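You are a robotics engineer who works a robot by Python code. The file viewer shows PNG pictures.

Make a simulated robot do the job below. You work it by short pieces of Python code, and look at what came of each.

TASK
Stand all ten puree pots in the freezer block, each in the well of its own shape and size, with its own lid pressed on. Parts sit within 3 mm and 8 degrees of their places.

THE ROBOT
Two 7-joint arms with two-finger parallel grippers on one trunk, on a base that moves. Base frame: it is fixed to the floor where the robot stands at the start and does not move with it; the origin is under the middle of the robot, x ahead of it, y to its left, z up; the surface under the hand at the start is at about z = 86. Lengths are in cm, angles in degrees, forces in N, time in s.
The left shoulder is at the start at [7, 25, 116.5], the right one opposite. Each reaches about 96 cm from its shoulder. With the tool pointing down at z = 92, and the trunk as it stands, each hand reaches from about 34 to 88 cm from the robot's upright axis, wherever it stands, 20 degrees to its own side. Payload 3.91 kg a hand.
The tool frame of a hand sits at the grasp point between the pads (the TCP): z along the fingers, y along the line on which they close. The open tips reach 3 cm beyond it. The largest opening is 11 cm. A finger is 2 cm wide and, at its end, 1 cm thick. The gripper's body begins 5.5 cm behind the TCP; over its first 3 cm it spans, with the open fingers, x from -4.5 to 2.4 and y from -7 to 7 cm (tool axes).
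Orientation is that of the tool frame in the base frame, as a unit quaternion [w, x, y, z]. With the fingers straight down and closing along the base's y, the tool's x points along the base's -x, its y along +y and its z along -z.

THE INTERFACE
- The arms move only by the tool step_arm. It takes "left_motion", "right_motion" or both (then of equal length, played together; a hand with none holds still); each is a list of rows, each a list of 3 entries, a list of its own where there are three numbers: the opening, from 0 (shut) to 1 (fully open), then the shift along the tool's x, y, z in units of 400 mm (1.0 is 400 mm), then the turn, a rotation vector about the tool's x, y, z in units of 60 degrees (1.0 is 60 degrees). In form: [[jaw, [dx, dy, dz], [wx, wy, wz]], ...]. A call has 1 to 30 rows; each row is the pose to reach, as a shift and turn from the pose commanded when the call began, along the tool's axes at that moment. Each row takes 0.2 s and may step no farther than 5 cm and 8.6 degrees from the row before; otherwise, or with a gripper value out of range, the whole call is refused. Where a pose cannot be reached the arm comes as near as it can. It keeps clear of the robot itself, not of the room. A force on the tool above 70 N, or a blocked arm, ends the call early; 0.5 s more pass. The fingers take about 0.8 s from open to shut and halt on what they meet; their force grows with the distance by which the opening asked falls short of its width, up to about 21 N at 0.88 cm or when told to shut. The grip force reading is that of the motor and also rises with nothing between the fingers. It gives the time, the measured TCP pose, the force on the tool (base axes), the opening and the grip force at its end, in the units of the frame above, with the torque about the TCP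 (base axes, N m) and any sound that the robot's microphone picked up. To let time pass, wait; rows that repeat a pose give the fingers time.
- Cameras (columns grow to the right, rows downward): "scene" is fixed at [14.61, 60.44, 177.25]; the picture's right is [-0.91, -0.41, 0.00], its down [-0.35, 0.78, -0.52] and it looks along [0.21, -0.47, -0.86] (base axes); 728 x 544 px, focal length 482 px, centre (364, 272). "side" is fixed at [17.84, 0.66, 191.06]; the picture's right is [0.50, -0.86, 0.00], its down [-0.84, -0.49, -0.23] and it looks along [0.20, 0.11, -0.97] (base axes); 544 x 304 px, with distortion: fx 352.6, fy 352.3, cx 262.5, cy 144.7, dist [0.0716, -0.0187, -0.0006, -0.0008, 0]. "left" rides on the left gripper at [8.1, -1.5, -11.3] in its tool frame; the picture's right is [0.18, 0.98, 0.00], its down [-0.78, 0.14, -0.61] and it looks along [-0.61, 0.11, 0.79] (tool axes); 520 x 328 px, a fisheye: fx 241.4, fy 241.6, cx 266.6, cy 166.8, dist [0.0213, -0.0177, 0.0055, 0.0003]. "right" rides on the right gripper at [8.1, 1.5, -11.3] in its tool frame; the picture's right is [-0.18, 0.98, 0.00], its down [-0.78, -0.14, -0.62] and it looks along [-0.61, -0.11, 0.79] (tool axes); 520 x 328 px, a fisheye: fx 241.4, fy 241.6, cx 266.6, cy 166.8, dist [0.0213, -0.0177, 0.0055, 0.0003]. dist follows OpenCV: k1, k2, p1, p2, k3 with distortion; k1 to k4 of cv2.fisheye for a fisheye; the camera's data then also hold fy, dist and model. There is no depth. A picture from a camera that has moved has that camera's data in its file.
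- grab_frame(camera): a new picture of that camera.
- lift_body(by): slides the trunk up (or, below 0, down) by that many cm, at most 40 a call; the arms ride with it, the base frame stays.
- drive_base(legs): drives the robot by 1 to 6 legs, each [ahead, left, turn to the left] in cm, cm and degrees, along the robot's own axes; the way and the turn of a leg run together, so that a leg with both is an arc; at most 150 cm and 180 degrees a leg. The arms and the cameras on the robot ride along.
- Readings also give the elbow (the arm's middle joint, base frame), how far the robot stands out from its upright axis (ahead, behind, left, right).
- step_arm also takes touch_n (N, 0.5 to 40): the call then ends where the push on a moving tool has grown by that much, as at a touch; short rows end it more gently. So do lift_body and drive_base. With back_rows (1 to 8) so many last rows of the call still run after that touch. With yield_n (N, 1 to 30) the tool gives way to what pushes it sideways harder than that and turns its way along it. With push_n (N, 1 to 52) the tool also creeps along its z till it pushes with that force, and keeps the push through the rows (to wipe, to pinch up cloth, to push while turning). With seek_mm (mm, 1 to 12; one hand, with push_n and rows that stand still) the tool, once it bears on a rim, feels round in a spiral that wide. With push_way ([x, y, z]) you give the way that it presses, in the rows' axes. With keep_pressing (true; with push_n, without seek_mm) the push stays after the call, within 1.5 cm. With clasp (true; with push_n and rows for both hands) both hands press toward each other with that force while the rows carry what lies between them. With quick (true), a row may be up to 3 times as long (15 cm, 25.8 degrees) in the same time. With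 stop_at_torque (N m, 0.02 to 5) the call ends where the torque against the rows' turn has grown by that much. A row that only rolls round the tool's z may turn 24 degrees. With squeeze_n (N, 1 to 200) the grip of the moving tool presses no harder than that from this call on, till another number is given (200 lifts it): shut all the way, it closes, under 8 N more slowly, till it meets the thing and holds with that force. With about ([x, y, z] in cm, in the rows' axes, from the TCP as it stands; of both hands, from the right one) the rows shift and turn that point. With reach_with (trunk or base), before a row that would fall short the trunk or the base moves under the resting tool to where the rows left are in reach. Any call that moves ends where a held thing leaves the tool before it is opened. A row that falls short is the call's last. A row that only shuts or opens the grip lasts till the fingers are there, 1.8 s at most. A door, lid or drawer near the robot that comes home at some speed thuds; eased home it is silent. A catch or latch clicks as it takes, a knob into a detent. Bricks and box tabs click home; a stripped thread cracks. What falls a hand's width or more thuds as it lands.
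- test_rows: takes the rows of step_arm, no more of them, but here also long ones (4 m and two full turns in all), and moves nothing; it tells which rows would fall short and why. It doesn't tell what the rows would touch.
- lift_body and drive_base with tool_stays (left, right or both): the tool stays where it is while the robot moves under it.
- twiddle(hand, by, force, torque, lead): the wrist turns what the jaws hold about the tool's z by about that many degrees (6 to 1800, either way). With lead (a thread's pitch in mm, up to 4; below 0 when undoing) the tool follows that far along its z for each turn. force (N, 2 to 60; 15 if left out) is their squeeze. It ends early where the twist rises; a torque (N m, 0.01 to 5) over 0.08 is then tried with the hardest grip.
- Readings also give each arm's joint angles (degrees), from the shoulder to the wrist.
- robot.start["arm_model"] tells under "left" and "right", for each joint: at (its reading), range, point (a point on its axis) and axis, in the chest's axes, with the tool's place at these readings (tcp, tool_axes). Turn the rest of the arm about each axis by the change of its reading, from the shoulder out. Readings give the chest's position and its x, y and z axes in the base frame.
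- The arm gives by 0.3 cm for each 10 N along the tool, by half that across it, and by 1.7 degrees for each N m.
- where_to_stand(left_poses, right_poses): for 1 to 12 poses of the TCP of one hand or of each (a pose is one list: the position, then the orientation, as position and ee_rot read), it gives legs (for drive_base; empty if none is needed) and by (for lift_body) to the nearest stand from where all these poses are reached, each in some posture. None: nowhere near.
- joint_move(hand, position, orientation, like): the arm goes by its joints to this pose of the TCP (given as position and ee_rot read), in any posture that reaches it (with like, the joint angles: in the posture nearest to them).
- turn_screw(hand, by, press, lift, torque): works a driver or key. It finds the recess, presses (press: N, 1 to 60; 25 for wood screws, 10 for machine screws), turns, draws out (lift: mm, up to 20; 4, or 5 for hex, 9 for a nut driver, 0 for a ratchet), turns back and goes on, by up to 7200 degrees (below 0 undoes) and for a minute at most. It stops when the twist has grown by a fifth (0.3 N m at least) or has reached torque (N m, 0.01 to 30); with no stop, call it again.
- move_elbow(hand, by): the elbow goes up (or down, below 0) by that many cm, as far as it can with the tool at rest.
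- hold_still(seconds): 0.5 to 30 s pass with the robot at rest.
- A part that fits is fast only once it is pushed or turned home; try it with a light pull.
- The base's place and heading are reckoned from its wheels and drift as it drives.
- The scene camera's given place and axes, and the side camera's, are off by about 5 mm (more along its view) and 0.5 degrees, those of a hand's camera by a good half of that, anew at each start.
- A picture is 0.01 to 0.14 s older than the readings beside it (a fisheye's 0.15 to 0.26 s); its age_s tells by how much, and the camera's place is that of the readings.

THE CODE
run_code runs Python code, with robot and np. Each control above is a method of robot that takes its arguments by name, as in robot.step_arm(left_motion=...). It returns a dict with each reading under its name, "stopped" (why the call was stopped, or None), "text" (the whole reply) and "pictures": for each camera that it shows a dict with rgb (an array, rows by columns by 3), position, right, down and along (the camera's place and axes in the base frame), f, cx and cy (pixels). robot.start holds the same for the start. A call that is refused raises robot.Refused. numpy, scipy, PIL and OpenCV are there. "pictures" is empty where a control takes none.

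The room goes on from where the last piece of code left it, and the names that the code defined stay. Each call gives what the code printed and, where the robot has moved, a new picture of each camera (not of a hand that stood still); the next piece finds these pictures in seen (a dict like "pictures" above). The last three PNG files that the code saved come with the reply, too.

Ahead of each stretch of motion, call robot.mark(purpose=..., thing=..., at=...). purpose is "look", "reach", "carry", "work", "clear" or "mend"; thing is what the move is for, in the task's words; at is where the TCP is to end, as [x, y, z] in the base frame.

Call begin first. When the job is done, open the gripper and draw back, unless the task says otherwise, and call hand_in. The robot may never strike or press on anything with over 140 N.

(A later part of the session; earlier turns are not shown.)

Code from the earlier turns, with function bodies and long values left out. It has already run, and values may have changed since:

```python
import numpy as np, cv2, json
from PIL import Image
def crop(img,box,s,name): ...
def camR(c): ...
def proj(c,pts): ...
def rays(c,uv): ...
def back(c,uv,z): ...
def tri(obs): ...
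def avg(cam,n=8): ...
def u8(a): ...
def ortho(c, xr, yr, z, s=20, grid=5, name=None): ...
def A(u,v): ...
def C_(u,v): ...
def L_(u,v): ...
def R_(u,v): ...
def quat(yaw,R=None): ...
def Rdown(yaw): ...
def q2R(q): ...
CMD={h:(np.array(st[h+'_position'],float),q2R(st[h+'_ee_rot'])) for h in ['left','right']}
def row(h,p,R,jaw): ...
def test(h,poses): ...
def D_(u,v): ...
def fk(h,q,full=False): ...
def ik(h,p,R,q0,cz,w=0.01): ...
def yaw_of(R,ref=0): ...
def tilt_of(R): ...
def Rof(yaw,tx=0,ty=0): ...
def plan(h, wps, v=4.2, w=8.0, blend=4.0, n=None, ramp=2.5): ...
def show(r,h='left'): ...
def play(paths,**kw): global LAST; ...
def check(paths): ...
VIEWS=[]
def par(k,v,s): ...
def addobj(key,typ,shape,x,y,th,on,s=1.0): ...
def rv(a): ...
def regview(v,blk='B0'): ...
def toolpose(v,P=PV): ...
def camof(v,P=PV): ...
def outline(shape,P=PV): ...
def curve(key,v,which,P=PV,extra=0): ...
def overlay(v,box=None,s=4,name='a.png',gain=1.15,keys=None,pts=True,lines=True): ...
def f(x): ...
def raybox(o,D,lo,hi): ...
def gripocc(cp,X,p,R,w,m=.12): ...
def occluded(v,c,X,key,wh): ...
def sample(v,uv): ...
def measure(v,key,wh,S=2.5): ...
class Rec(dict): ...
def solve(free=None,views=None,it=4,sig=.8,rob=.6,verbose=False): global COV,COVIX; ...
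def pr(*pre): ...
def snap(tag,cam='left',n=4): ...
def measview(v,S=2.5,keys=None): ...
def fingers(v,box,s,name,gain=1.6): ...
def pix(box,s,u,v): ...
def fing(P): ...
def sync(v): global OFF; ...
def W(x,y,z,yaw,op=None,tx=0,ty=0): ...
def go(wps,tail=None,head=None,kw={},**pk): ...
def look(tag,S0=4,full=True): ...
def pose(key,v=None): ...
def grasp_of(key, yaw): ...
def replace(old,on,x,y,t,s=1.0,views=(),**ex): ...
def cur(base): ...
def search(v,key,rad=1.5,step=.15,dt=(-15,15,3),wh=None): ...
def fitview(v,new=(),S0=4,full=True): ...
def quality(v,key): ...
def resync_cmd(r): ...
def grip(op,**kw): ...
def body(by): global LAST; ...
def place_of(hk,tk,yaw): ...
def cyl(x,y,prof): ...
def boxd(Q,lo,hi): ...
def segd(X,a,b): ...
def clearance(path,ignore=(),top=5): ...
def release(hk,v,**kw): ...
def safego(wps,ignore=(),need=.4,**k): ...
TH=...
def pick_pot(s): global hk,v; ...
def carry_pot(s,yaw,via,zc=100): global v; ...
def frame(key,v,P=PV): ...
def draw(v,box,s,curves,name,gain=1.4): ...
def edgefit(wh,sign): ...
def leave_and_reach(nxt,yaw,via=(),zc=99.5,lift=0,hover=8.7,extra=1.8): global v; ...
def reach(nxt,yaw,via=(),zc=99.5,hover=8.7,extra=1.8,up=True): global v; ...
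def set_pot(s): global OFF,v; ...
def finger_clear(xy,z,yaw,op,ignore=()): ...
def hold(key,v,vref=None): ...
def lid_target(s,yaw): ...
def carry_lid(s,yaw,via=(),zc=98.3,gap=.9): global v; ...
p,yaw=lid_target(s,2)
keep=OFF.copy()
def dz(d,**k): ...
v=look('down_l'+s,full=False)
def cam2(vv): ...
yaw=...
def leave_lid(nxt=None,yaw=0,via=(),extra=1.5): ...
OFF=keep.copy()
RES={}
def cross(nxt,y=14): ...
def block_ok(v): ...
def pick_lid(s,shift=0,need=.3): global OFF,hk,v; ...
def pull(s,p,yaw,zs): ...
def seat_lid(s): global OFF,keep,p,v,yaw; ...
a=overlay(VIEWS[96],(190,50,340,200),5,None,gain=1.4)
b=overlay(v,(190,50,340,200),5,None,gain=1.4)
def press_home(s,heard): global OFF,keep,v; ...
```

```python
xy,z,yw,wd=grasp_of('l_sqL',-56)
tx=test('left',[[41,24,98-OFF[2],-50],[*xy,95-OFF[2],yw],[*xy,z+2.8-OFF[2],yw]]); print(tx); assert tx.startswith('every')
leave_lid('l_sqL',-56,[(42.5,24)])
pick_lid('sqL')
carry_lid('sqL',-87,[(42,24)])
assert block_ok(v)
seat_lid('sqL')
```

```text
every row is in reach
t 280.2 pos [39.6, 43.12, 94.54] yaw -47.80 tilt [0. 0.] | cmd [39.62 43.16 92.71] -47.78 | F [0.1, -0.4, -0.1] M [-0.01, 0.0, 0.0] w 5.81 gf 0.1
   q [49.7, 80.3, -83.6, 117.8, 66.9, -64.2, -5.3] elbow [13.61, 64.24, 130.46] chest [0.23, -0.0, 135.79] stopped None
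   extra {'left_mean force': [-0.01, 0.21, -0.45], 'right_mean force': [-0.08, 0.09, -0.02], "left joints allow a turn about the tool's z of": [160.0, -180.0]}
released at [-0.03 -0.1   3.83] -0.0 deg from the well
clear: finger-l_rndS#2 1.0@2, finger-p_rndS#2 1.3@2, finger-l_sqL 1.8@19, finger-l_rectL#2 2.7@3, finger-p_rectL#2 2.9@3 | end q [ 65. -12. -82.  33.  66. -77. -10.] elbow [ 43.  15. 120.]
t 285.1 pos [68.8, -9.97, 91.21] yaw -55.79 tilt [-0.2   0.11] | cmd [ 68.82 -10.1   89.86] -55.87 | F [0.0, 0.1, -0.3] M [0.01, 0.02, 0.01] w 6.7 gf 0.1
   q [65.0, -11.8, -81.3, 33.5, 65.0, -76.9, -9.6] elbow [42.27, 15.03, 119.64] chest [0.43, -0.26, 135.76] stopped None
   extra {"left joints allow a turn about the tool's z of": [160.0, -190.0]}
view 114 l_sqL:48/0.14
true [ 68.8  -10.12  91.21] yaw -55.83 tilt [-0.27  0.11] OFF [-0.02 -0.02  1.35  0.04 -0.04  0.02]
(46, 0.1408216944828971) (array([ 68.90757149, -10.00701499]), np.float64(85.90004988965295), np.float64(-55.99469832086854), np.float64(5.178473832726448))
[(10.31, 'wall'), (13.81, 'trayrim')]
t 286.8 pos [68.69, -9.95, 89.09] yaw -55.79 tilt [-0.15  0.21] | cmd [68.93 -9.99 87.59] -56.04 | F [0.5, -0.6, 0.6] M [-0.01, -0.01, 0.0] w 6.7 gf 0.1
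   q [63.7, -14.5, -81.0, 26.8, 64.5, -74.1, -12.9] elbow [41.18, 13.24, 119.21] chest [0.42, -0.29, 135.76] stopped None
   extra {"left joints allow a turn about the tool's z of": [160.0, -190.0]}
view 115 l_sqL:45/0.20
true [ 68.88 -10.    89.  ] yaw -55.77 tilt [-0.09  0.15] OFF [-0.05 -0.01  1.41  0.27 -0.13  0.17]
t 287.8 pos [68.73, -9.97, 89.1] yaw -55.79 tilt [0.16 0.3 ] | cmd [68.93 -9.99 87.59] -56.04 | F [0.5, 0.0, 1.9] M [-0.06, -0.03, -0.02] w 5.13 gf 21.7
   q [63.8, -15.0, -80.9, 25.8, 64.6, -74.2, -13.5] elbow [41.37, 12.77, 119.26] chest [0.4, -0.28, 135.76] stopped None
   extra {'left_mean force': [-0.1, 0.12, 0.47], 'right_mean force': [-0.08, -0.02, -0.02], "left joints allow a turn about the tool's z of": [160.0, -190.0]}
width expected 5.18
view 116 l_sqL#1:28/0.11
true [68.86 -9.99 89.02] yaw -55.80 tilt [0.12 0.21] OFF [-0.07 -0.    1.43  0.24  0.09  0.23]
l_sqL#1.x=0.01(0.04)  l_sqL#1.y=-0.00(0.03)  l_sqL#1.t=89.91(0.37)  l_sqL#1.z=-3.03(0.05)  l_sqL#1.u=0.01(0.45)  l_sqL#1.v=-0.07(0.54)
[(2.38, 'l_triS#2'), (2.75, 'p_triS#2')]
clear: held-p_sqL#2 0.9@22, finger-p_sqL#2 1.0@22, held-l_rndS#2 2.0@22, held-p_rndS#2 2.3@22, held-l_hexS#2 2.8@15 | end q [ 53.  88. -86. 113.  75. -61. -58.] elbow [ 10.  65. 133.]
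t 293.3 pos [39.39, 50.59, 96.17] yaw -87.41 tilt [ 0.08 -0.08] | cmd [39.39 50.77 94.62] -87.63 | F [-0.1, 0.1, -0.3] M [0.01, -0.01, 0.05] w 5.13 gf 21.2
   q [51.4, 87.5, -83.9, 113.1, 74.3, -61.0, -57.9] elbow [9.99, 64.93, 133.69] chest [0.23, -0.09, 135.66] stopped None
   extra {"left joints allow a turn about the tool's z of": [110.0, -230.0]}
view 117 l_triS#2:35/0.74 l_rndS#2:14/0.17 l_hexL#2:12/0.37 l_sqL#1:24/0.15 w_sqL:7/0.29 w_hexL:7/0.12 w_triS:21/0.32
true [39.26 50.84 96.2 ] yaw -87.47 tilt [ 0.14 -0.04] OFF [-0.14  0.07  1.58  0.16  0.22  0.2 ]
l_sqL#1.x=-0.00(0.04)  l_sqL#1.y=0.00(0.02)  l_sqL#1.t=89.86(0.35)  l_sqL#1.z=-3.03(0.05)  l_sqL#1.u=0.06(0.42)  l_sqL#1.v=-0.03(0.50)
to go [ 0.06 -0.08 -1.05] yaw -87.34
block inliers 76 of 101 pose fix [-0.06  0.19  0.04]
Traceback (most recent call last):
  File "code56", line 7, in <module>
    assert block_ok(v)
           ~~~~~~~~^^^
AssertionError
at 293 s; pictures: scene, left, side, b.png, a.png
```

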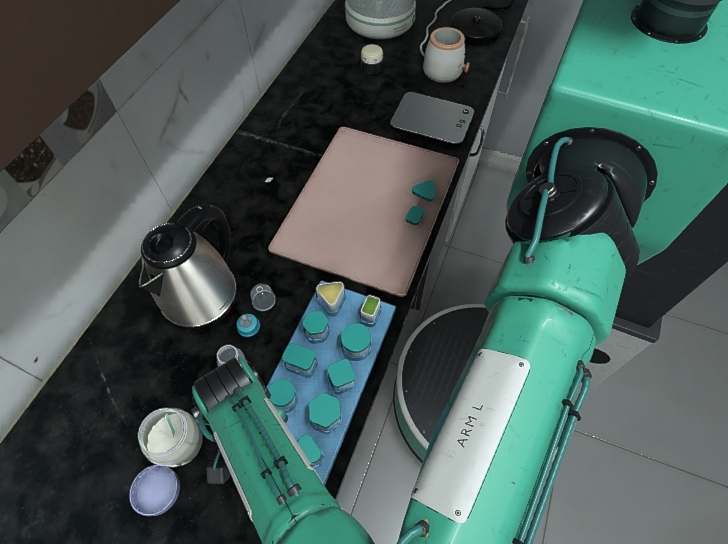

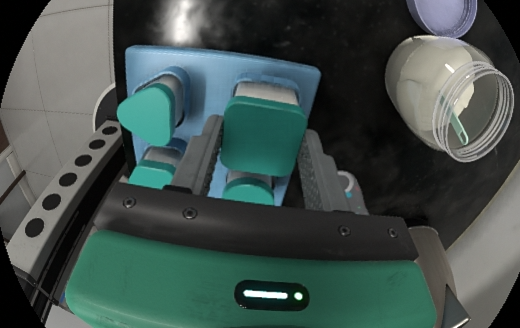

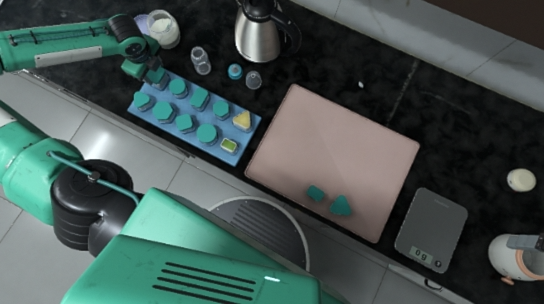

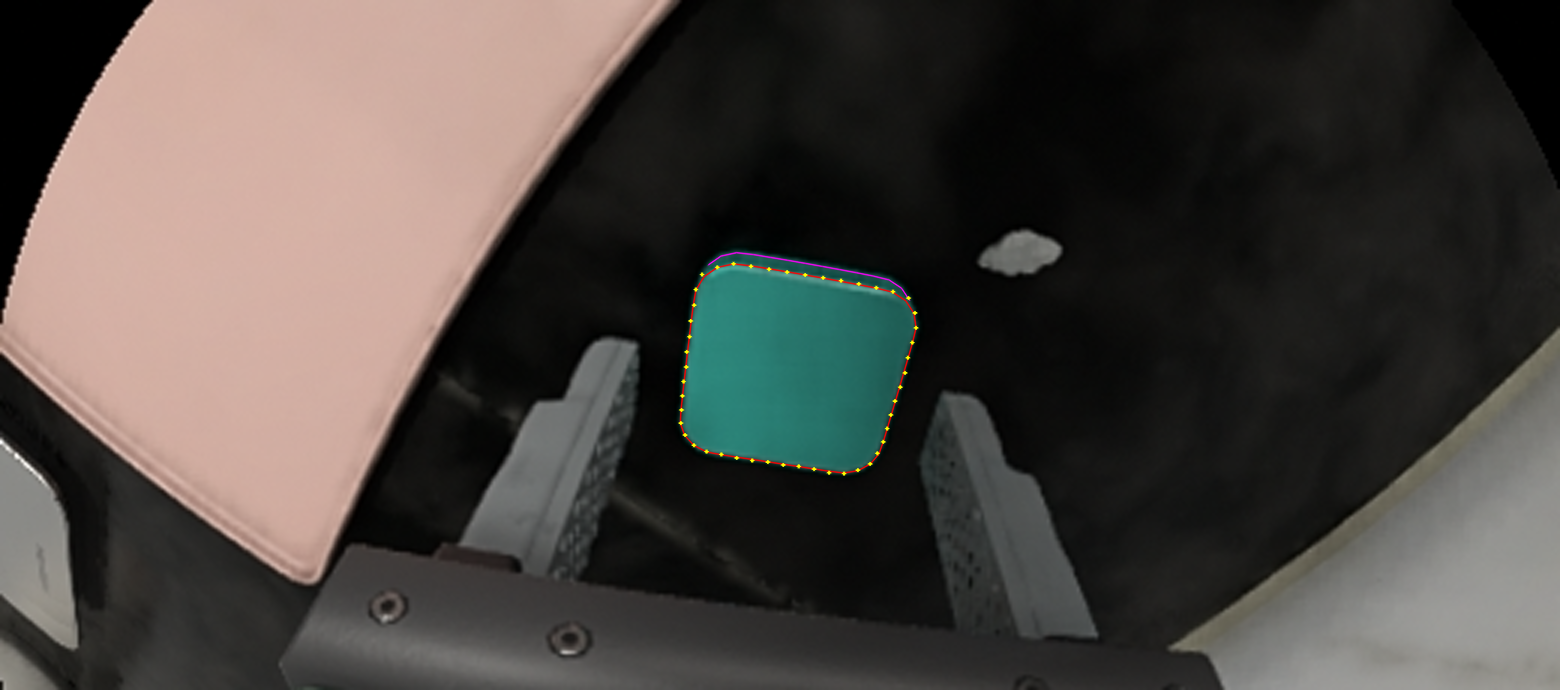

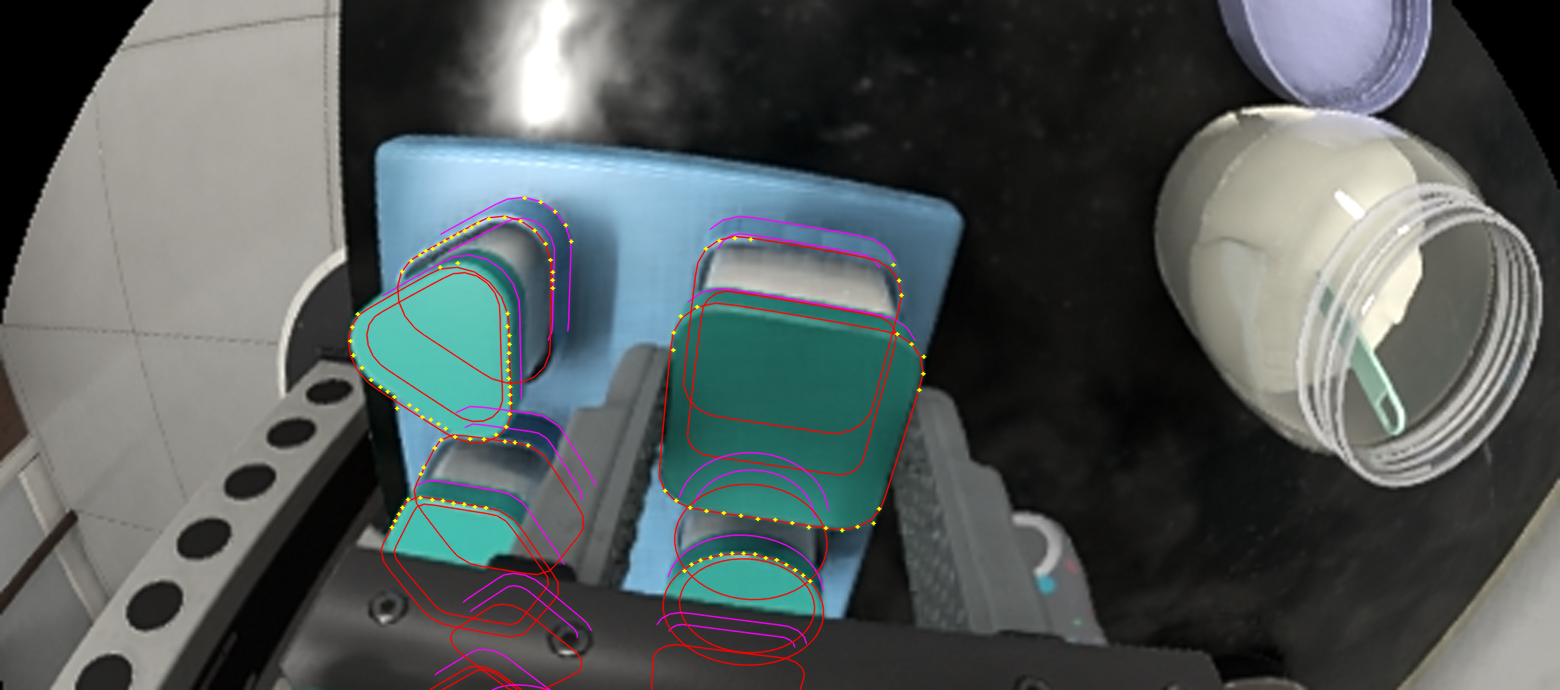

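```python
cs=[(curve('w_sqL',v,'top')[0],(255,0,0)),(curve('w_sqL',v,'itop')[0],(255,0,0)),(curve('w_sqL',v,'bot')[0],(255,0,255)),(curve(cur('p_sqL'),v,'top')[0],(255,255,0)),(curve(cur('p_sqL'),v,'top')[0]-[0,0,1.5],(0,0,255)),(curve('w_triS',v,'top')[0],(255,0,0)),(curve('w_triS',v,'itop')[0],(255,0,0))]
draw(v,(115,55,325,155),8,cs,'a.png',1.15)
```

```text
at 293 s; pictures: a.png
```

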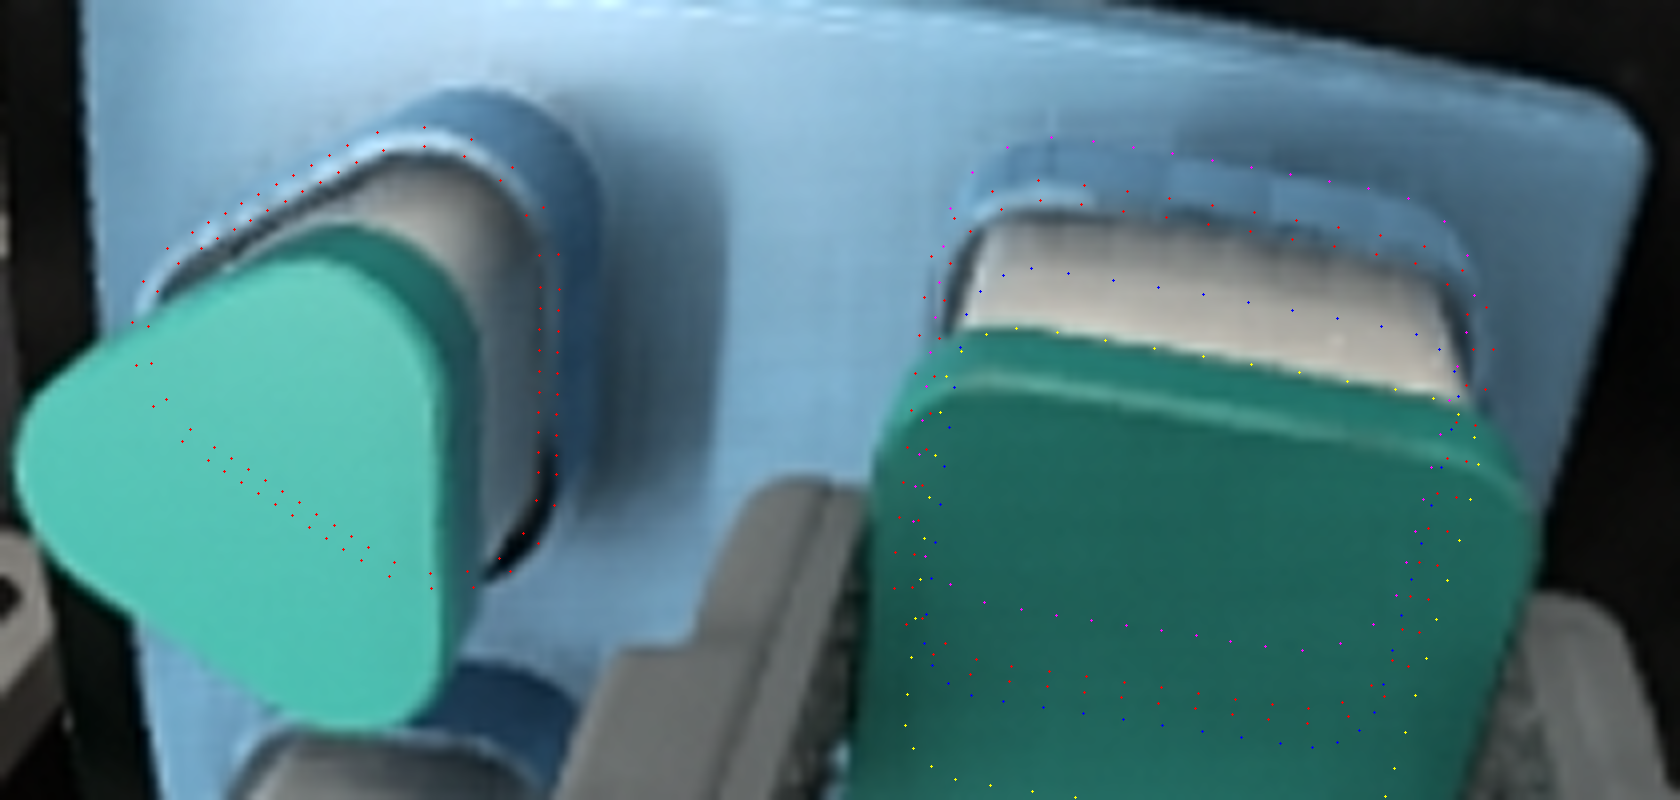

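```python
robot.mark(purpose='carry',thing='large square lid',at=(lid_target('sqL',-87)[0]-[0,0,.6]).tolist())
seat_lid('sqL')
```

```text
t 295.1 pos [39.31, 50.78, 94.79] yaw -87.25 tilt [ 0.   -0.16] | cmd [39.45 50.69 92.99] -87.50 | F [-0.5, 2.5, 5.8] M [0.08, 0.04, -0.01] w 5.13 gf 20.9
   q [50.3, 86.2, -84.4, 111.6, 73.3, -59.7, -57.4] elbow [10.71, 64.41, 132.86] chest [0.32, -0.08, 135.7] stopped None
   extra {"left joints allow a turn about the tool's z of": [110.0, -230.0]}
view 118 l_triS#2:34/0.87 l_hexL#2:9/0.15 l_sqL#1:25/0.40 w_rndS:6/0.33 w_sqL:9/0.16 w_hexL:6/0.07 w_triS:17/0.16
true [39.42 50.7  94.77] yaw -87.28 tilt [ 0.03 -0.15] OFF [-0.03  0.01  1.78  0.22  0.25  0.05]
>> on [ 0.16 -0.09 -0.39] [-0.5, 2.5, 5.8] None
t 296.4 pos [39.37, 50.62, 94.59] yaw -87.25 tilt [ 0.41 -0.07] | cmd [39.45 50.69 92.17] -87.50 | F [-3.2, 2.5, 22.0] M [0.07, 0.11, 0.02] w 5.2 gf 20.5
   q [50.1, 85.8, -84.3, 111.2, 73.1, -59.5, -57.4] elbow [10.85, 64.62, 132.86] chest [-0.06, -0.16, 135.79] stopped None
   extra {"left joints allow a turn about the tool's z of": [110.0, -230.0], 'heard': 'snap'}
view 119 l_triS#2:34/0.81 l_hexL#2:8/0.18 l_sqL#1:25/0.37 w_rndS:6/0.15 w_sqL:8/0.12 w_hexL:5/0.08 w_triS:19/0.11
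true [39.43 50.7  94.64] yaw -87.28 tilt [ 0.35 -0.04] OFF [-0.02  0.01  2.47  0.22  0.58  0.15]
>> press [ 0.14 -0.09 -0.52] [-3.2, 2.5, 22.0] [None, 'snap']
t 297.7 pos [39.3, 50.61, 94.96] yaw -87.41 tilt [0.08 0.24] | cmd [39.44 50.68 93.51] -87.50 | F [-2.3, 0.4, -0.9] M [0.06, 0.13, -0.03] w 5.13 gf 21.2
   q [50.3, 86.2, -83.9, 111.8, 73.5, -60.3, -57.5] elbow [10.69, 64.86, 133.17] chest [0.27, 0.1, 135.72] stopped None
   extra {'left_mean force': [-2.27, 1.66, -1.0], 'right_mean force': [-0.36, 0.23, -0.15], "left joints allow a turn about the tool's z of": [110.0, -230.0]}
>> pull [-2.27, 1.66, -1.0] [0.06, 0.13, -0.03] None
t 298.6 pos [39.27, 50.7, 94.59] yaw -87.41 tilt [ 0.08 -0.08] | cmd [39.44 50.68 92.84] -87.50 | F [-2.9, 1.1, 5.5] M [0.08, 0.05, 0.05] w 5.13 gf 20.9
   q [49.9, 86.0, -84.1, 111.4, 73.2, -59.5, -57.5] elbow [10.93, 64.64, 132.76] chest [0.18, 0.03, 135.79] stopped None
   extra {"left joints allow a turn about the tool's z of": [110.0, -230.0]}
view 120 l_triS#2:32/0.78 l_hexL#2:7/0.26 l_sqL#1:22/0.25 w_rndS:6/0.15 w_sqL:10/0.24 w_hexL:7/0.11 w_triS:19/0.09
true [39.43 50.71 94.58] yaw -87.38 tilt [ 0.09 -0.04] OFF [-0.01  0.04  1.74  0.12  0.32  0.15]
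>> down [ 0.14 -0.15 -0.59] [-2.9, 1.1, 5.5] None
at 299 s; pictures: scene, left, side
```

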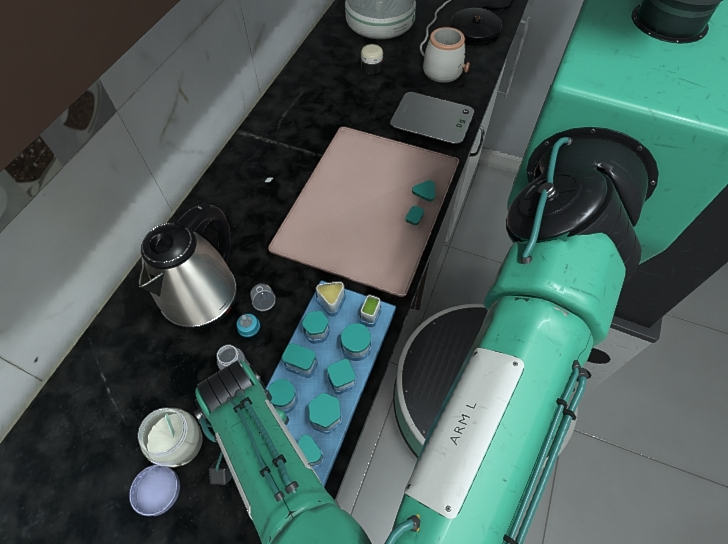

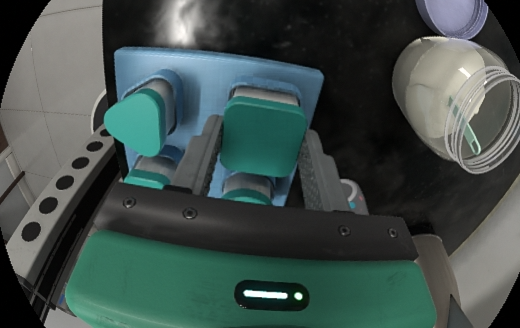

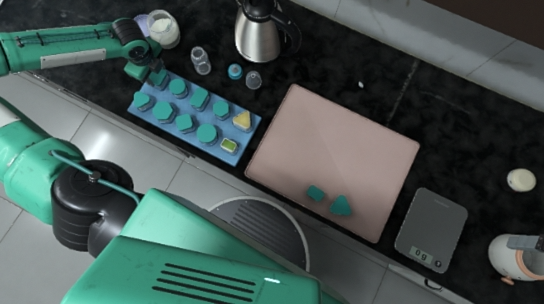

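```python
leave_lid('l_triL',-9,cross('l_triL'))
pick_lid('triL')
carry_lid('triL',-27)
assert block_ok(v)
seat_lid('triL')
```

```text
t 299.8 pos [39.34, 50.71, 94.57] yaw -87.41 tilt [-0.    0.16] | cmd [39.44 50.68 92.84] -87.50 | F [-0.5, -0.2, -0.7] M [0.0, -0.02, 0.01] w 6.25 gf 0.1
   q [49.9, 85.9, -84.0, 111.3, 73.3, -59.7, -57.6] elbow [10.93, 64.64, 132.76] chest [0.2, 0.06, 135.71] stopped None
   extra {'left_mean force': [-0.97, 0.2, 0.9], 'right_mean force': [-0.24, -0.05, -0.12], "left joints allow a turn about the tool's z of": [110.0, -230.0]}
released at [ 0.13 -0.11  3.79] -0.1 deg from the well
clear: finger-l_sqL#2 1.2@2, finger-p_sqL#2 1.5@2, finger-l_triL 1.8@20, finger-l_rectS 2.4@20, finger-l_hexS#2 3.0@9 | end q [  41.   -4.  -85.   96.   41. -101.   84.] elbow [ 34.  20. 105.]
t 304.9 pos [33.34, -16.58, 91.68] yaw -8.49 tilt [-0.37 -0.32] | cmd [ 33.65 -16.59  90.21] -8.69 | F [0.1, -0.7, 0.2] M [-0.01, -0.05, 0.01] w 7.12 gf 0.1
   q [43.6, -3.4, -87.6, 95.4, 43.5, -97.7, 85.8] elbow [34.44, 20.54, 107.0] chest [0.4, -0.41, 135.75] stopped None
   extra {"left joints allow a turn about the tool's z of": [280.0, -100.0]}
view 121 l_rectS:46/0.20 l_triL:47/0.24 w_triL:6/0.26
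true [ 33.51 -16.65  91.64] yaw -8.61 tilt [-0.38 -0.24] OFF [-0.14 -0.06  1.43  0.08 -0.15 -0.05]
(41, 0.24398931514652866) (array([ 33.5097524 , -16.52230124]), np.float64(86.28760412119072), np.float64(-8.54400058368779), np.float64(5.538305761503603))
[(1.55, 'l_rectS'), (2.32, 'trayrim')]
t 306.4 pos [33.57, -16.47, 89.49] yaw -8.49 tilt [ 0.23 -0.02] | cmd [ 33.65 -16.46  87.9 ] -8.62 | F [-0.4, 1.5, 2.5] M [-0.04, 0.0, 0.03] w 7.13 gf 0.0
   q [42.5, -3.4, -88.5, 92.8, 42.5, -95.6, 84.5] elbow [33.93, 20.78, 106.3] chest [0.4, -0.4, 135.75] stopped None
   extra {"left joints allow a turn about the tool's z of": [280.0, -100.0]}
view 122 l_rectS:47/0.20 l_triL:48/0.24
true [ 33.68 -16.41  89.58] yaw -8.53 tilt [ 0.29 -0.02] OFF [ 0.03  0.05  1.68  0.09  0.14 -0.07]
t 307.3 pos [33.54, -16.44, 89.5] yaw -8.60 tilt [0.12 0.11] | cmd [ 33.65 -16.46  87.9 ] -8.62 | F [-1.4, 0.2, 1.9] M [-0.01, -0.03, -0.01] w 5.48 gf 20.9
   q [42.4, -3.3, -88.5, 92.8, 42.6, -95.6, 84.4] elbow [33.93, 20.78, 106.3] chest [0.37, -0.4, 135.75] stopped None
   extra {'left_mean force': [-0.37, -0.06, 2.26], 'right_mean force': [0.12, -0.18, -0.14], "left joints allow a turn about the tool's z of": [280.0, -100.0]}
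width expected 5.54
view 123 l_rectS:47/0.32 l_triL#1:37/0.24
true [ 33.56 -16.52  89.46] yaw -8.66 tilt [0.23 0.09] OFF [-0.09 -0.06  1.57 -0.03  0.08  0.05]
l_triL#1.x=-0.03(0.04)  l_triL#1.y=0.53(0.03)  l_triL#1.t=89.97(0.35)  l_triL#1.z=-3.19(0.06)  l_triL#1.u=-0.01(0.47)  l_triL#1.v=-0.53(0.59)
[(1.39, 'l_hexS#2'), (1.61, 'p_hexS#2')]
clear: held-p_triL#3 0.9@14, finger-p_triL#3 1.1@14, held-trayrim 1.7@2, held-l_hexS#2 1.8@14, finger-l_hexS#2 1.9@14 | end q [ 48.  52. -78. 126.  57. -87.  44.] elbow [ 27.  55. 118.]
t 310.6 pos [40.45, 20.54, 95.97] yaw -27.07 tilt [ 0.22 -0.05] | cmd [40.53 20.69 94.63] -27.34 | F [-0.8, -0.7, 0.3] M [-0.01, 0.02, 0.01] w 5.48 gf 21.1
   q [54.2, 52.1, -85.4, 125.0, 58.2, -83.4, 46.8] elbow [28.15, 55.43, 120.71] chest [0.32, -0.29, 135.67] stopped None
   extra {"left joints allow a turn about the tool's z of": [230.0, -150.0]}
view 124 p_rectS#2:29/0.07 l_rndL#2:11/0.55 l_hexS#2:36/0.40 l_rndS#2:23/0.42 l_rectL#2:47/0.21 l_rectS:47/0.16 l_triL#1:34/0.24 w_triL:12/0.14 w_hexS:22/0.08 w_rectL:26/0.15 w_rndS:17/0.13 w_rectS:12/0.04
true [40.42 20.69 96.06] yaw -27.19 tilt [0.2  0.04] OFF [-0.11 -0.01  1.43  0.15  0.28  0.08]
l_triL#1.x=-0.03(0.04)  l_triL#1.y=0.50(0.02)  l_triL#1.t=90.06(0.32)  l_triL#1.z=-3.16(0.05)  l_triL#1.u=-0.13(0.44)  l_triL#1.v=-0.71(0.53)
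to go [ 0.02 -0.03 -0.81] yaw -27.47
block inliers 260 of 287 pose fix [0.02 0.13 0.12]
t 312.3 pos [40.44, 20.79, 94.76] yaw -27.66 tilt [-0.25 -0.06] | cmd [40.55 20.66 93.25] -27.62 | F [1.0, 0.8, 2.5] M [0.05, -0.03, -0.02] w 5.48 gf 20.8
   q [53.1, 52.1, -85.9, 123.9, 56.9, -81.8, 45.8] elbow [27.8, 55.53, 119.83] chest [0.3, -0.27, 135.68] stopped None
   extra {"left joints allow a turn about the tool's z of": [240.0, -160.0]}
view 125 p_rectS#2:29/0.07 l_rndL#2:11/0.51 l_hexS#2:47/0.37 l_rndS#2:13/0.52 l_rectL#2:48/0.18 l_rectS:47/0.19 l_triL#1:32/0.25 w_triL:14/0.13 w_hexS:18/0.03 w_rectL:23/0.11 w_rndS:9/0.05 w_rectS:11/0.05
true [40.5  20.7  94.82] yaw -27.64 tilt [-0.26 -0.09] OFF [-0.05  0.04  1.57 -0.02  0.03 -0.  ]
>> on [ 0.08  0.02 -0.47] [1.0, 0.8, 2.5] None
t 313.6 pos [40.54, 20.69, 94.61] yaw -27.66 tilt [-0.05 -0.22] | cmd [40.55 20.66 92.43] -27.62 | F [-3.4, 1.3, 17.5] M [0.14, 0.05, 0.02] w 5.54 gf 21.0
   q [52.9, 51.8, -85.9, 123.4, 56.6, -81.7, 45.6] elbow [27.93, 55.31, 120.1] chest [0.03, -0.21, 135.68] stopped None
   extra {"left joints allow a turn about the tool's z of": [240.0, -160.0], 'heard': 'snap'}
view 126 p_rectS#2:29/0.10 l_rndL#2:11/0.47 l_hexS#2:47/0.36 l_rndS#2:13/0.67 l_rectL#2:48/0.21 l_rectS:47/0.19 l_triL#1:35/0.26 w_triL:14/0.14 w_hexS:19/0.10 w_rectL:23/0.08 w_rndS:8/0.08 w_rectS:10/0.06
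true [40.48 20.65 94.63] yaw -27.64 tilt [-0.04 -0.21] OFF [-0.07 -0.01  2.2  -0.02  0.24 -0.13]
>> press [ 0.06 -0.02 -0.66] [-3.4, 1.3, 17.5] [None, 'snap']
t 314.9 pos [40.54, 20.84, 95.07] yaw -27.66 tilt [-0.25 -0.06] | cmd [40.57 20.72 93.65] -27.62 | F [-1.4, -1.3, -0.2] M [-0.04, 0.06, -0.01] w 5.54 gf 21.3
   q [53.2, 52.3, -85.4, 124.0, 57.5, -82.0, 45.4] elbow [27.87, 55.53, 120.09] chest [0.39, -0.12, 135.66] stopped None
   extra {'left_mean force': [-1.12, -0.71, -0.52], 'right_mean force': [0.07, 0.53, -0.01], "left joints allow a turn about the tool's z of": [240.0, -160.0]}
>> pull [-1.12, -0.71, -0.52] [-0.04, 0.06, -0.01] None
t 315.7 pos [40.45, 20.82, 94.56] yaw -27.66 tilt [-0.17 -0.2 ] | cmd [40.57 20.72 92.98] -27.62 | F [-0.7, 0.0, 2.3] M [0.02, -0.02, 0.04] w 5.54 gf 21.4
   q [52.8, 52.0, -85.7, 123.5, 56.6, -81.6, 45.5] elbow [27.73, 55.53, 119.8] chest [0.35, -0.12, 135.67] stopped None
   extra {"left joints allow a turn about the tool's z of": [240.0, -160.0]}
view 127 p_rectS#2:28/0.05 l_rndL#2:10/0.57 l_hexS#2:48/0.40 l_rndS#2:11/0.62 l_rectL#2:48/0.20 l_rectS:47/0.14 l_triL#1:36/0.27 w_triL:15/0.26 w_hexS:18/0.09 w_rectL:21/0.08 w_rndS:12/0.07 w_rectS:12/0.12
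true [40.59 20.76 94.68] yaw -27.65 tilt [-0.31 -0.1 ] OFF [ 0.02  0.04  1.7  -0.03 -0.03 -0.01]
>> down [ 0.2   0.08 -0.59] [-0.7, 0.0, 2.3] None
at 316 s; pictures: scene, left, side, b.png, a.png
```

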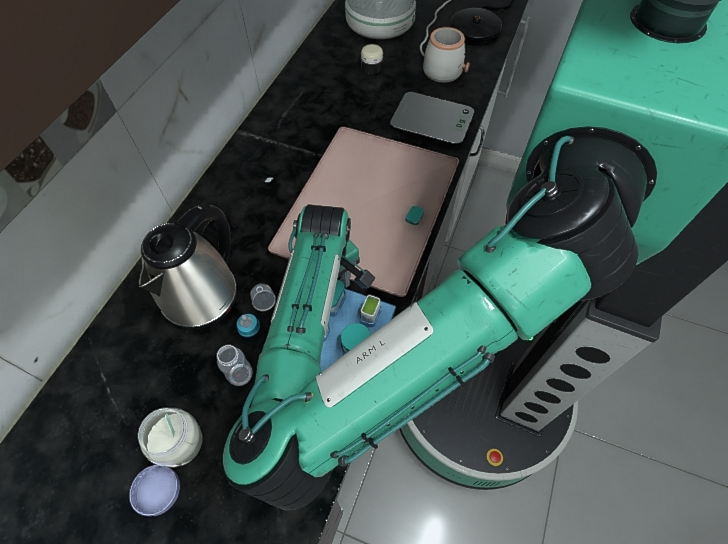

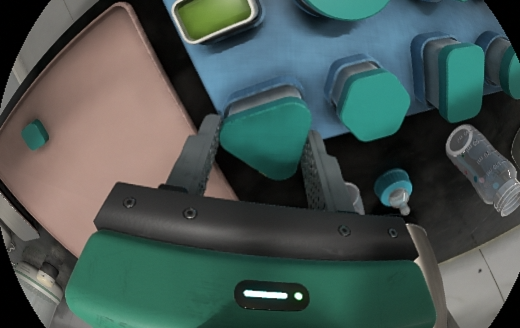

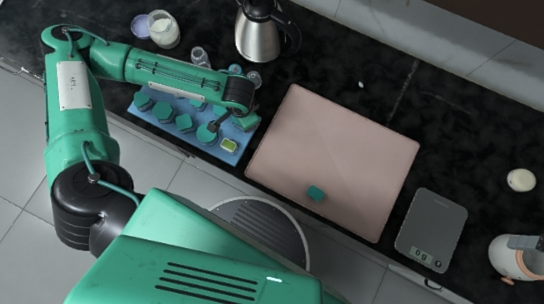

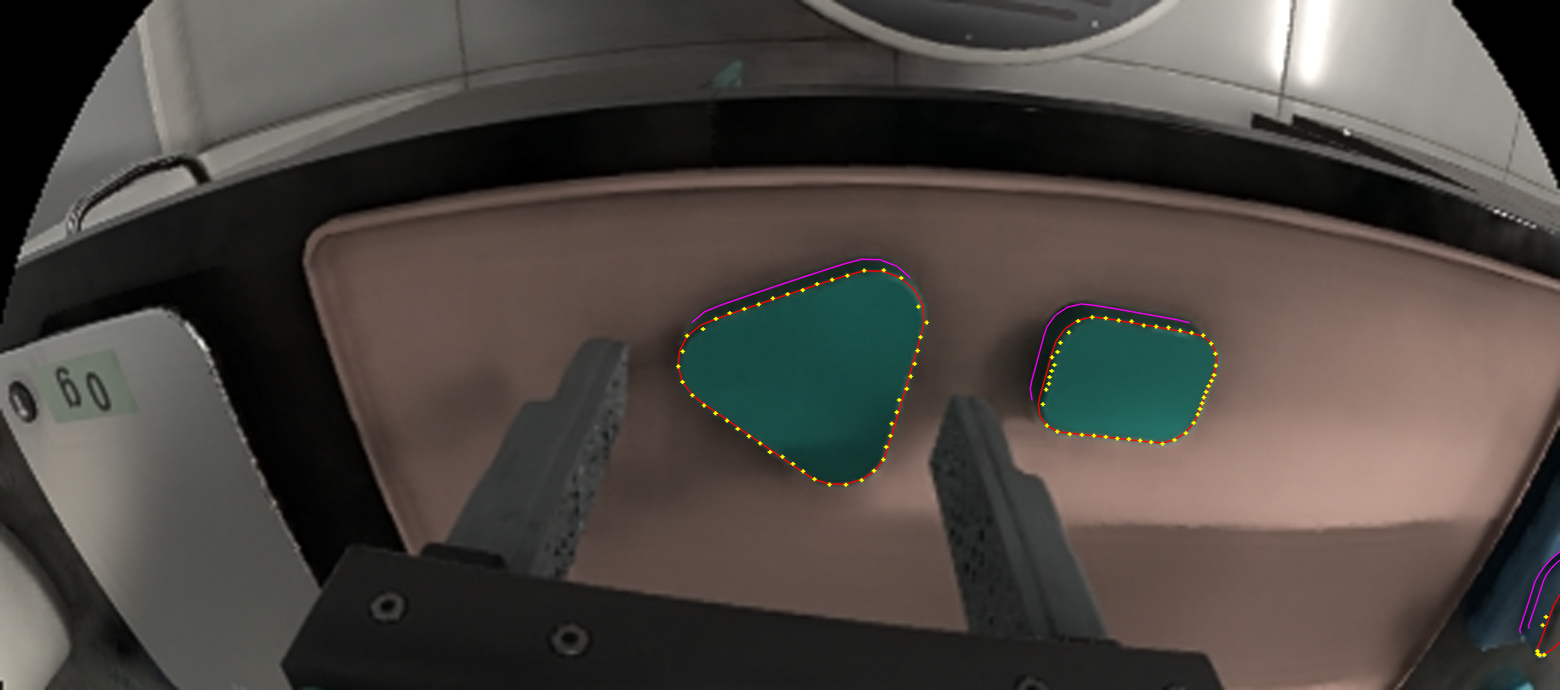

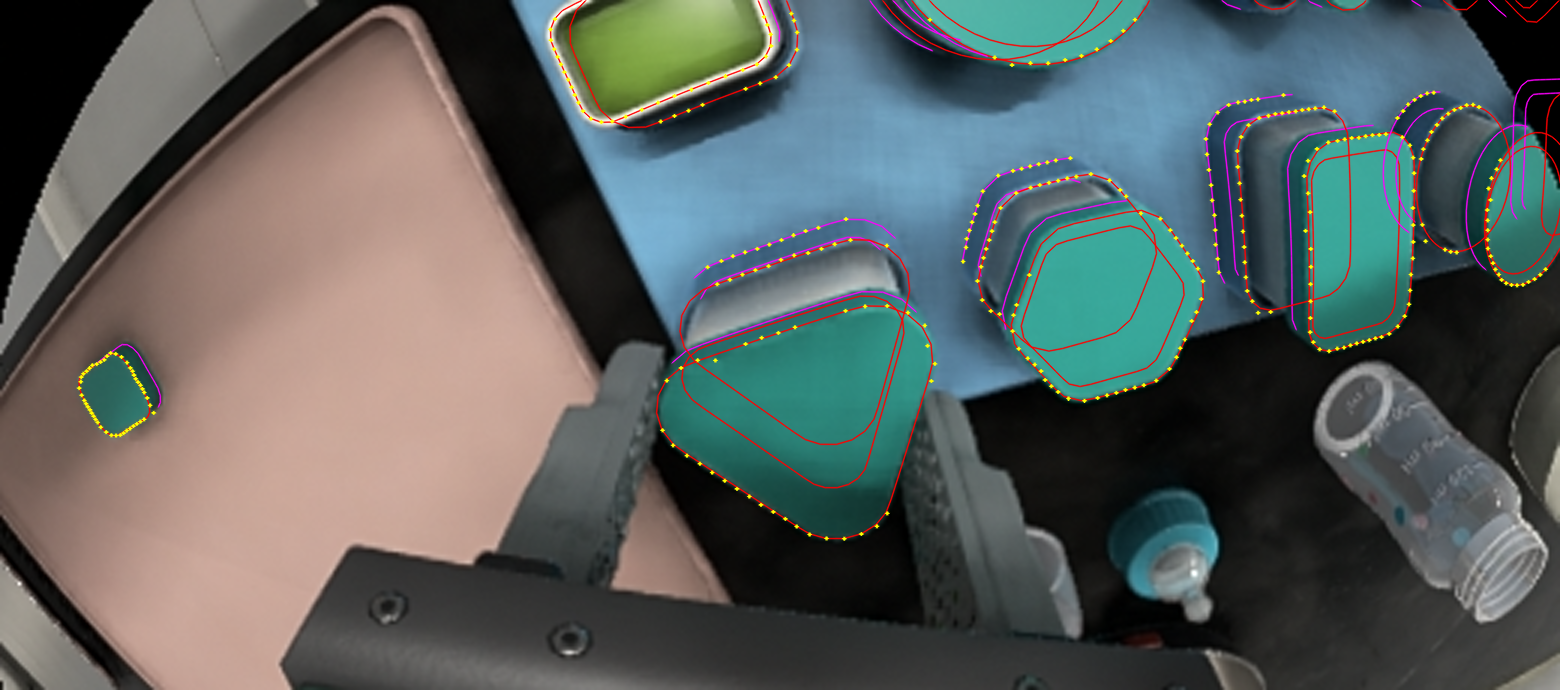

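```python
leave_lid('l_rectS',-3,cross('l_rectS',12))
pick_lid('rectS')
carry_lid('rectS',2)
assert block_ok(v)
seat_lid('rectS')
```

```text
t 316.3 pos [40.53, 20.79, 94.4] yaw -27.66 tilt [-0.03 -0.11] | cmd [40.57 20.72 92.98] -27.62 | F [-0.5, -0.2, -0.8] M [-0.02, -0.01, -0.01] w 6.63 gf 0.0
   q [52.7, 51.9, -85.8, 123.4, 56.5, -81.6, 45.6] elbow [27.93, 54.92, 119.99] chest [0.41, -0.1, 135.66] stopped None
   extra {'left_mean force': [-0.33, 0.32, 1.41], 'right_mean force': [0.24, 0.1, -0.22], "left joints allow a turn about the tool's z of": [240.0, -160.0]}
released at [0.16 0.02 3.79] -0.3 deg from the well
clear: finger-l_triL#2 1.1@2, finger-p_triL#3 1.5@2, finger-l_rectS 1.8@11, finger-l_hexS#2 1.9@2, finger-p_hexS#2 2.2@2 | end q [ 46.   9. -89. 109.  46. -97.  94.] elbow [ 36.  29. 107.]
t 319.0 pos [33.23, -7.89, 91.75] yaw -3.09 tilt [0.01 0.23] | cmd [33.32 -7.86 90.34] -3.05 | F [-0.1, 0.3, -0.4] M [0.01, 0.04, -0.01] w 6.33 gf 0.2
   q [45.7, 9.0, -89.6, 108.0, 46.1, -96.4, 93.1] elbow [35.45, 29.12, 108.13] chest [0.33, -0.34, 135.75] stopped None
   extra {"left joints allow a turn about the tool's z of": [290.0, -120.0]}
view 128 l_hexS#2:25/0.27 l_rectS:47/0.24 l_triL#2:48/0.26 w_triL:18/0.29 w_hexS:8/0.11 w_rectS:14/0.45
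true [33.23 -7.7  91.79] yaw -3.19 tilt [-0.04  0.21] OFF [-0.09  0.16  1.45 -0.14  0.24  0.29]
(38, 0.23699738911346638) (array([33.20518284, -7.86606218]), np.float64(86.26708929051742), np.float64(-2.8529893604979293), np.float64(4.784213771838274))
[(2.88, 'trayrim'), (19.55, 'p_rectS#2')]
t 320.8 pos [33.13, -7.95, 89.29] yaw -2.64 tilt [-0.01 -0.34] | cmd [33.29 -8.02 87.86] -2.71 | F [-1.0, 0.4, 2.3] M [0.07, 0.04, 0.06] w 6.33 gf 0.0
   q [44.9, 8.9, -91.4, 105.6, 44.3, -93.7, 93.0] elbow [34.96, 29.08, 107.37] chest [0.29, -0.33, 135.7] stopped None
   extra {"left joints allow a turn about the tool's z of": [290.0, -130.0]}
view 129 l_hexS#2:12/0.10 l_rectS:46/0.25 l_triL#2:42/0.21 w_triL:27/0.37 w_rectS:5/0.26
true [33.25 -7.96 89.35] yaw -2.66 tilt [-0.11 -0.3 ] OFF [-0.04  0.06  1.49  0.05  0.13 -0.01]
t 321.9 pos [33.22, -8.01, 89.37] yaw -2.52 tilt [0. 0.] | cmd [33.29 -8.02 87.86] -2.71 | F [0.4, -0.1, 2.1] M [0.06, 0.0, -0.05] w 4.78 gf 21.6
   q [44.9, 8.8, -91.3, 105.4, 44.5, -93.7, 92.9] elbow [34.96, 29.08, 107.37] chest [0.33, -0.32, 135.7] stopped None
   extra {'left_mean force': [0.05, -0.23, 2.65], 'right_mean force': [-0.44, 0.07, 0.08], "left joints allow a turn about the tool's z of": [290.0, -130.0]}
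width expected 4.78
view 130 l_hexS#2:12/0.17 l_rectS#1:26/0.17 l_triL#2:41/0.20 w_triL:27/0.32 w_rectS:5/0.16
true [33.28 -7.99 89.34] yaw -2.61 tilt [-0.01 -0.05] OFF [-0.01  0.03  1.48  0.1   0.23  0.25]
l_rectS#1.x=-0.09(0.04)  l_rectS#1.y=-0.01(0.05)  l_rectS#1.t=90.05(0.38)  l_rectS#1.z=-3.05(0.06)  l_rectS#1.u=-0.06(0.47)  l_rectS#1.v=0.25(0.64)
[(0.6, 'l_rndL#2'), (0.83, 'p_rndL#2')]
clear: held-p_rectS#2 0.9@12, finger-p_rectS#2 1.0@12, finger-l_rndL#2 1.4@12, finger-p_rndL#2 1.7@12, held-l_rndL#2 2.1@12 | end q [ 44.  56. -83. 137.  50. -87.  83.] elbow [ 25.  57. 118.]
t 324.7 pos [32.03, 20.72, 96.08] yaw 2.41 tilt [-0.12  0.11] | cmd [32.14 20.7  94.56] 2.40 | F [0.4, 0.0, -0.3] M [-0.01, -0.01, -0.03] w 4.78 gf 20.4
   q [46.6, 55.8, -86.1, 136.2, 49.9, -85.3, 83.6] elbow [24.71, 57.13, 119.21] chest [0.41, -0.16, 135.83] stopped None
   extra {"left joints allow a turn about the tool's z of": [280.0, -120.0]}
view 131 l_sqS#2:47/0.35 l_triS#2:48/0.27 l_rndL#2:36/0.34 l_rndS#2:15/0.19 l_hexL#2:41/0.29 l_rectL#2:14/0.35 l_rectS#1:27/0.18 l_sqL#2:39/0.15 w_triL:11/0.22 w_rectL:9/0.14 w_rndS:11/0.24 w_sqL:15/0.10 w_rectS:15/0.14 w_rndL:17/0.11 w_sqS:5/0.12 w_hexL:11/0.17
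true [32.14 20.79 96.13] yaw 2.32 tilt [-0.12 -0.04] OFF [-0.    0.09  1.57 -0.07  0.11  0.21]
l_rectS#1.x=-0.09(0.04)  l_rectS#1.y=-0.01(0.03)  l_rectS#1.t=90.10(0.36)  l_rectS#1.z=-3.05(0.06)  l_rectS#1.u=-0.09(0.45)  l_rectS#1.v=0.37(0.59)
to go [-0.01 -0.05 -0.99] yaw 2.45
block inliers 353 of 403 pose fix [0.05 0.07 0.1 ]
t 326.7 pos [31.95, 20.77, 94.85] yaw 2.29 tilt [-0.11 -0.  ] | cmd [32.13 20.65 92.99] 2.53 | F [-0.7, 1.0, 4.7] M [0.03, 0.02, 0.02] w 4.78 gf 20.9
   q [45.4, 55.3, -86.7, 134.8, 48.2, -84.2, 83.2] elbow [24.3, 56.84, 118.4] chest [0.27, -0.11, 135.83] stopped None
   extra {"left joints allow a turn about the tool's z of": [280.0, -130.0]}
view 132 l_sqS#2:46/0.41 l_triS#2:35/0.31 l_rndL#2:35/0.51 l_rndS#2:14/0.26 l_hexL#2:41/0.30 l_rectS#1:27/0.18 l_sqL#2:40/0.16 w_triL:16/0.18 w_rectL:14/0.16 w_rndS:13/0.19 w_sqL:13/0.20 w_rectS:16/0.08 w_rndL:16/0.12 w_sqS:7/0.05 w_hexL:10/0.17 w_triS:7/0.42
true [32.08 20.64 94.71] yaw 2.28 tilt [-0.13 -0.17] OFF [-0.06 -0.01  1.72 -0.25 -0.02  0.04]
>> on [-0.05 -0.08 -0.44] [-0.7, 1.0, 4.7] None
t 328.0 pos [32.02, 20.65, 94.49] yaw 2.29 tilt [ 0.   -0.11] | cmd [32.13 20.65 92.17] 2.53 | F [-1.3, 4.1, 22.7] M [0.13, 0.04, 0.03] w 4.81 gf 20.8
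   q [45.3, 55.2, -86.7, 134.4, 48.1, -84.0, 83.0] elbow [24.44, 56.68, 118.54] chest [0.21, -0.09, 135.81] stopped None
   extra {"left joints allow a turn about the tool's z of": [280.0, -130.0], 'heard': 'snap'}
view 133 l_sqS#2:46/0.46 l_triS#2:35/0.30 l_rndL#2:35/0.43 l_rndS#2:14/0.21 l_hexL#2:43/0.29 l_rectS#1:27/0.16 l_sqL#2:42/0.18 w_triL:11/0.26 w_rectL:13/0.15 w_rndS:13/0.27 w_sqL:14/0.24 w_rectS:14/0.09 w_rndL:17/0.10 w_sqS:14/0.22 w_hexL:11/0.32 w_triS:6/0.13
true [32.1  20.66 94.57] yaw 2.26 tilt [ 0.06 -0.27] OFF [-0.03  0.01  2.4  -0.27  0.18 -0.06]
>> press [-0.03 -0.05 -0.58] [-1.3, 4.1, 22.7] [None, 'snap']
t 330.0 pos [32.14, 20.66, 94.92] yaw 2.41 tilt [0. 0.] | cmd [32.21 20.65 93.44] 2.53 | F [-0.5, 1.7, -0.3] M [0.12, 0.01, -0.01] w 4.76 gf 21.0
   q [45.5, 55.2, -86.3, 134.8, 48.6, -84.6, 83.2] elbow [24.8, 56.93, 118.5] chest [0.32, -0.01, 135.76] stopped None
   extra {'left_mean force': [0.05, 0.33, -0.43], 'right_mean force': [-0.15, 0.1, -0.04], "left joints allow a turn about the tool's z of": [280.0, -130.0]}
>> pull [0.05, 0.33, -0.43] [0.12, 0.01, -0.01] None
t 330.7 pos [32.08, 20.64, 94.34] yaw 2.41 tilt [ 0.   -0.23] | cmd [32.21 20.65 92.77] 2.53 | F [-0.7, 2.5, 8.1] M [0.03, -0.04, -0.02] w 4.76 gf 20.9
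   q [45.0, 55.2, -86.5, 134.5, 47.9, -84.2, 83.1] elbow [24.64, 56.59, 118.57] chest [0.28, -0.03, 135.77] stopped None
   extra {"left joints allow a turn about the tool's z of": [280.0, -130.0]}
view 134 l_sqS#2:46/0.41 l_triS#2:32/0.28 l_rndL#2:35/0.54 l_rndS#2:15/0.44 l_hexL#2:45/0.22 l_rectS#1:27/0.13 l_sqL#2:40/0.14 w_triL:8/0.29 w_rectL:16/0.13 w_rndS:9/0.28 w_sqL:17/0.17 w_rectS:16/0.11 w_rndL:17/0.12 w_sqS:13/0.18 w_hexL:11/0.23 w_triS:7/0.31
true [32.17 20.67 94.51] yaw 2.30 tilt [-0.06 -0.23] OFF [-0.04  0.01  1.73 -0.22  0.05 -0.02]
>> down [ 0.07 -0.06 -0.62] [-0.7, 2.5, 8.1] None
at 331 s; pictures: scene, left, side, b.png, a.png
```

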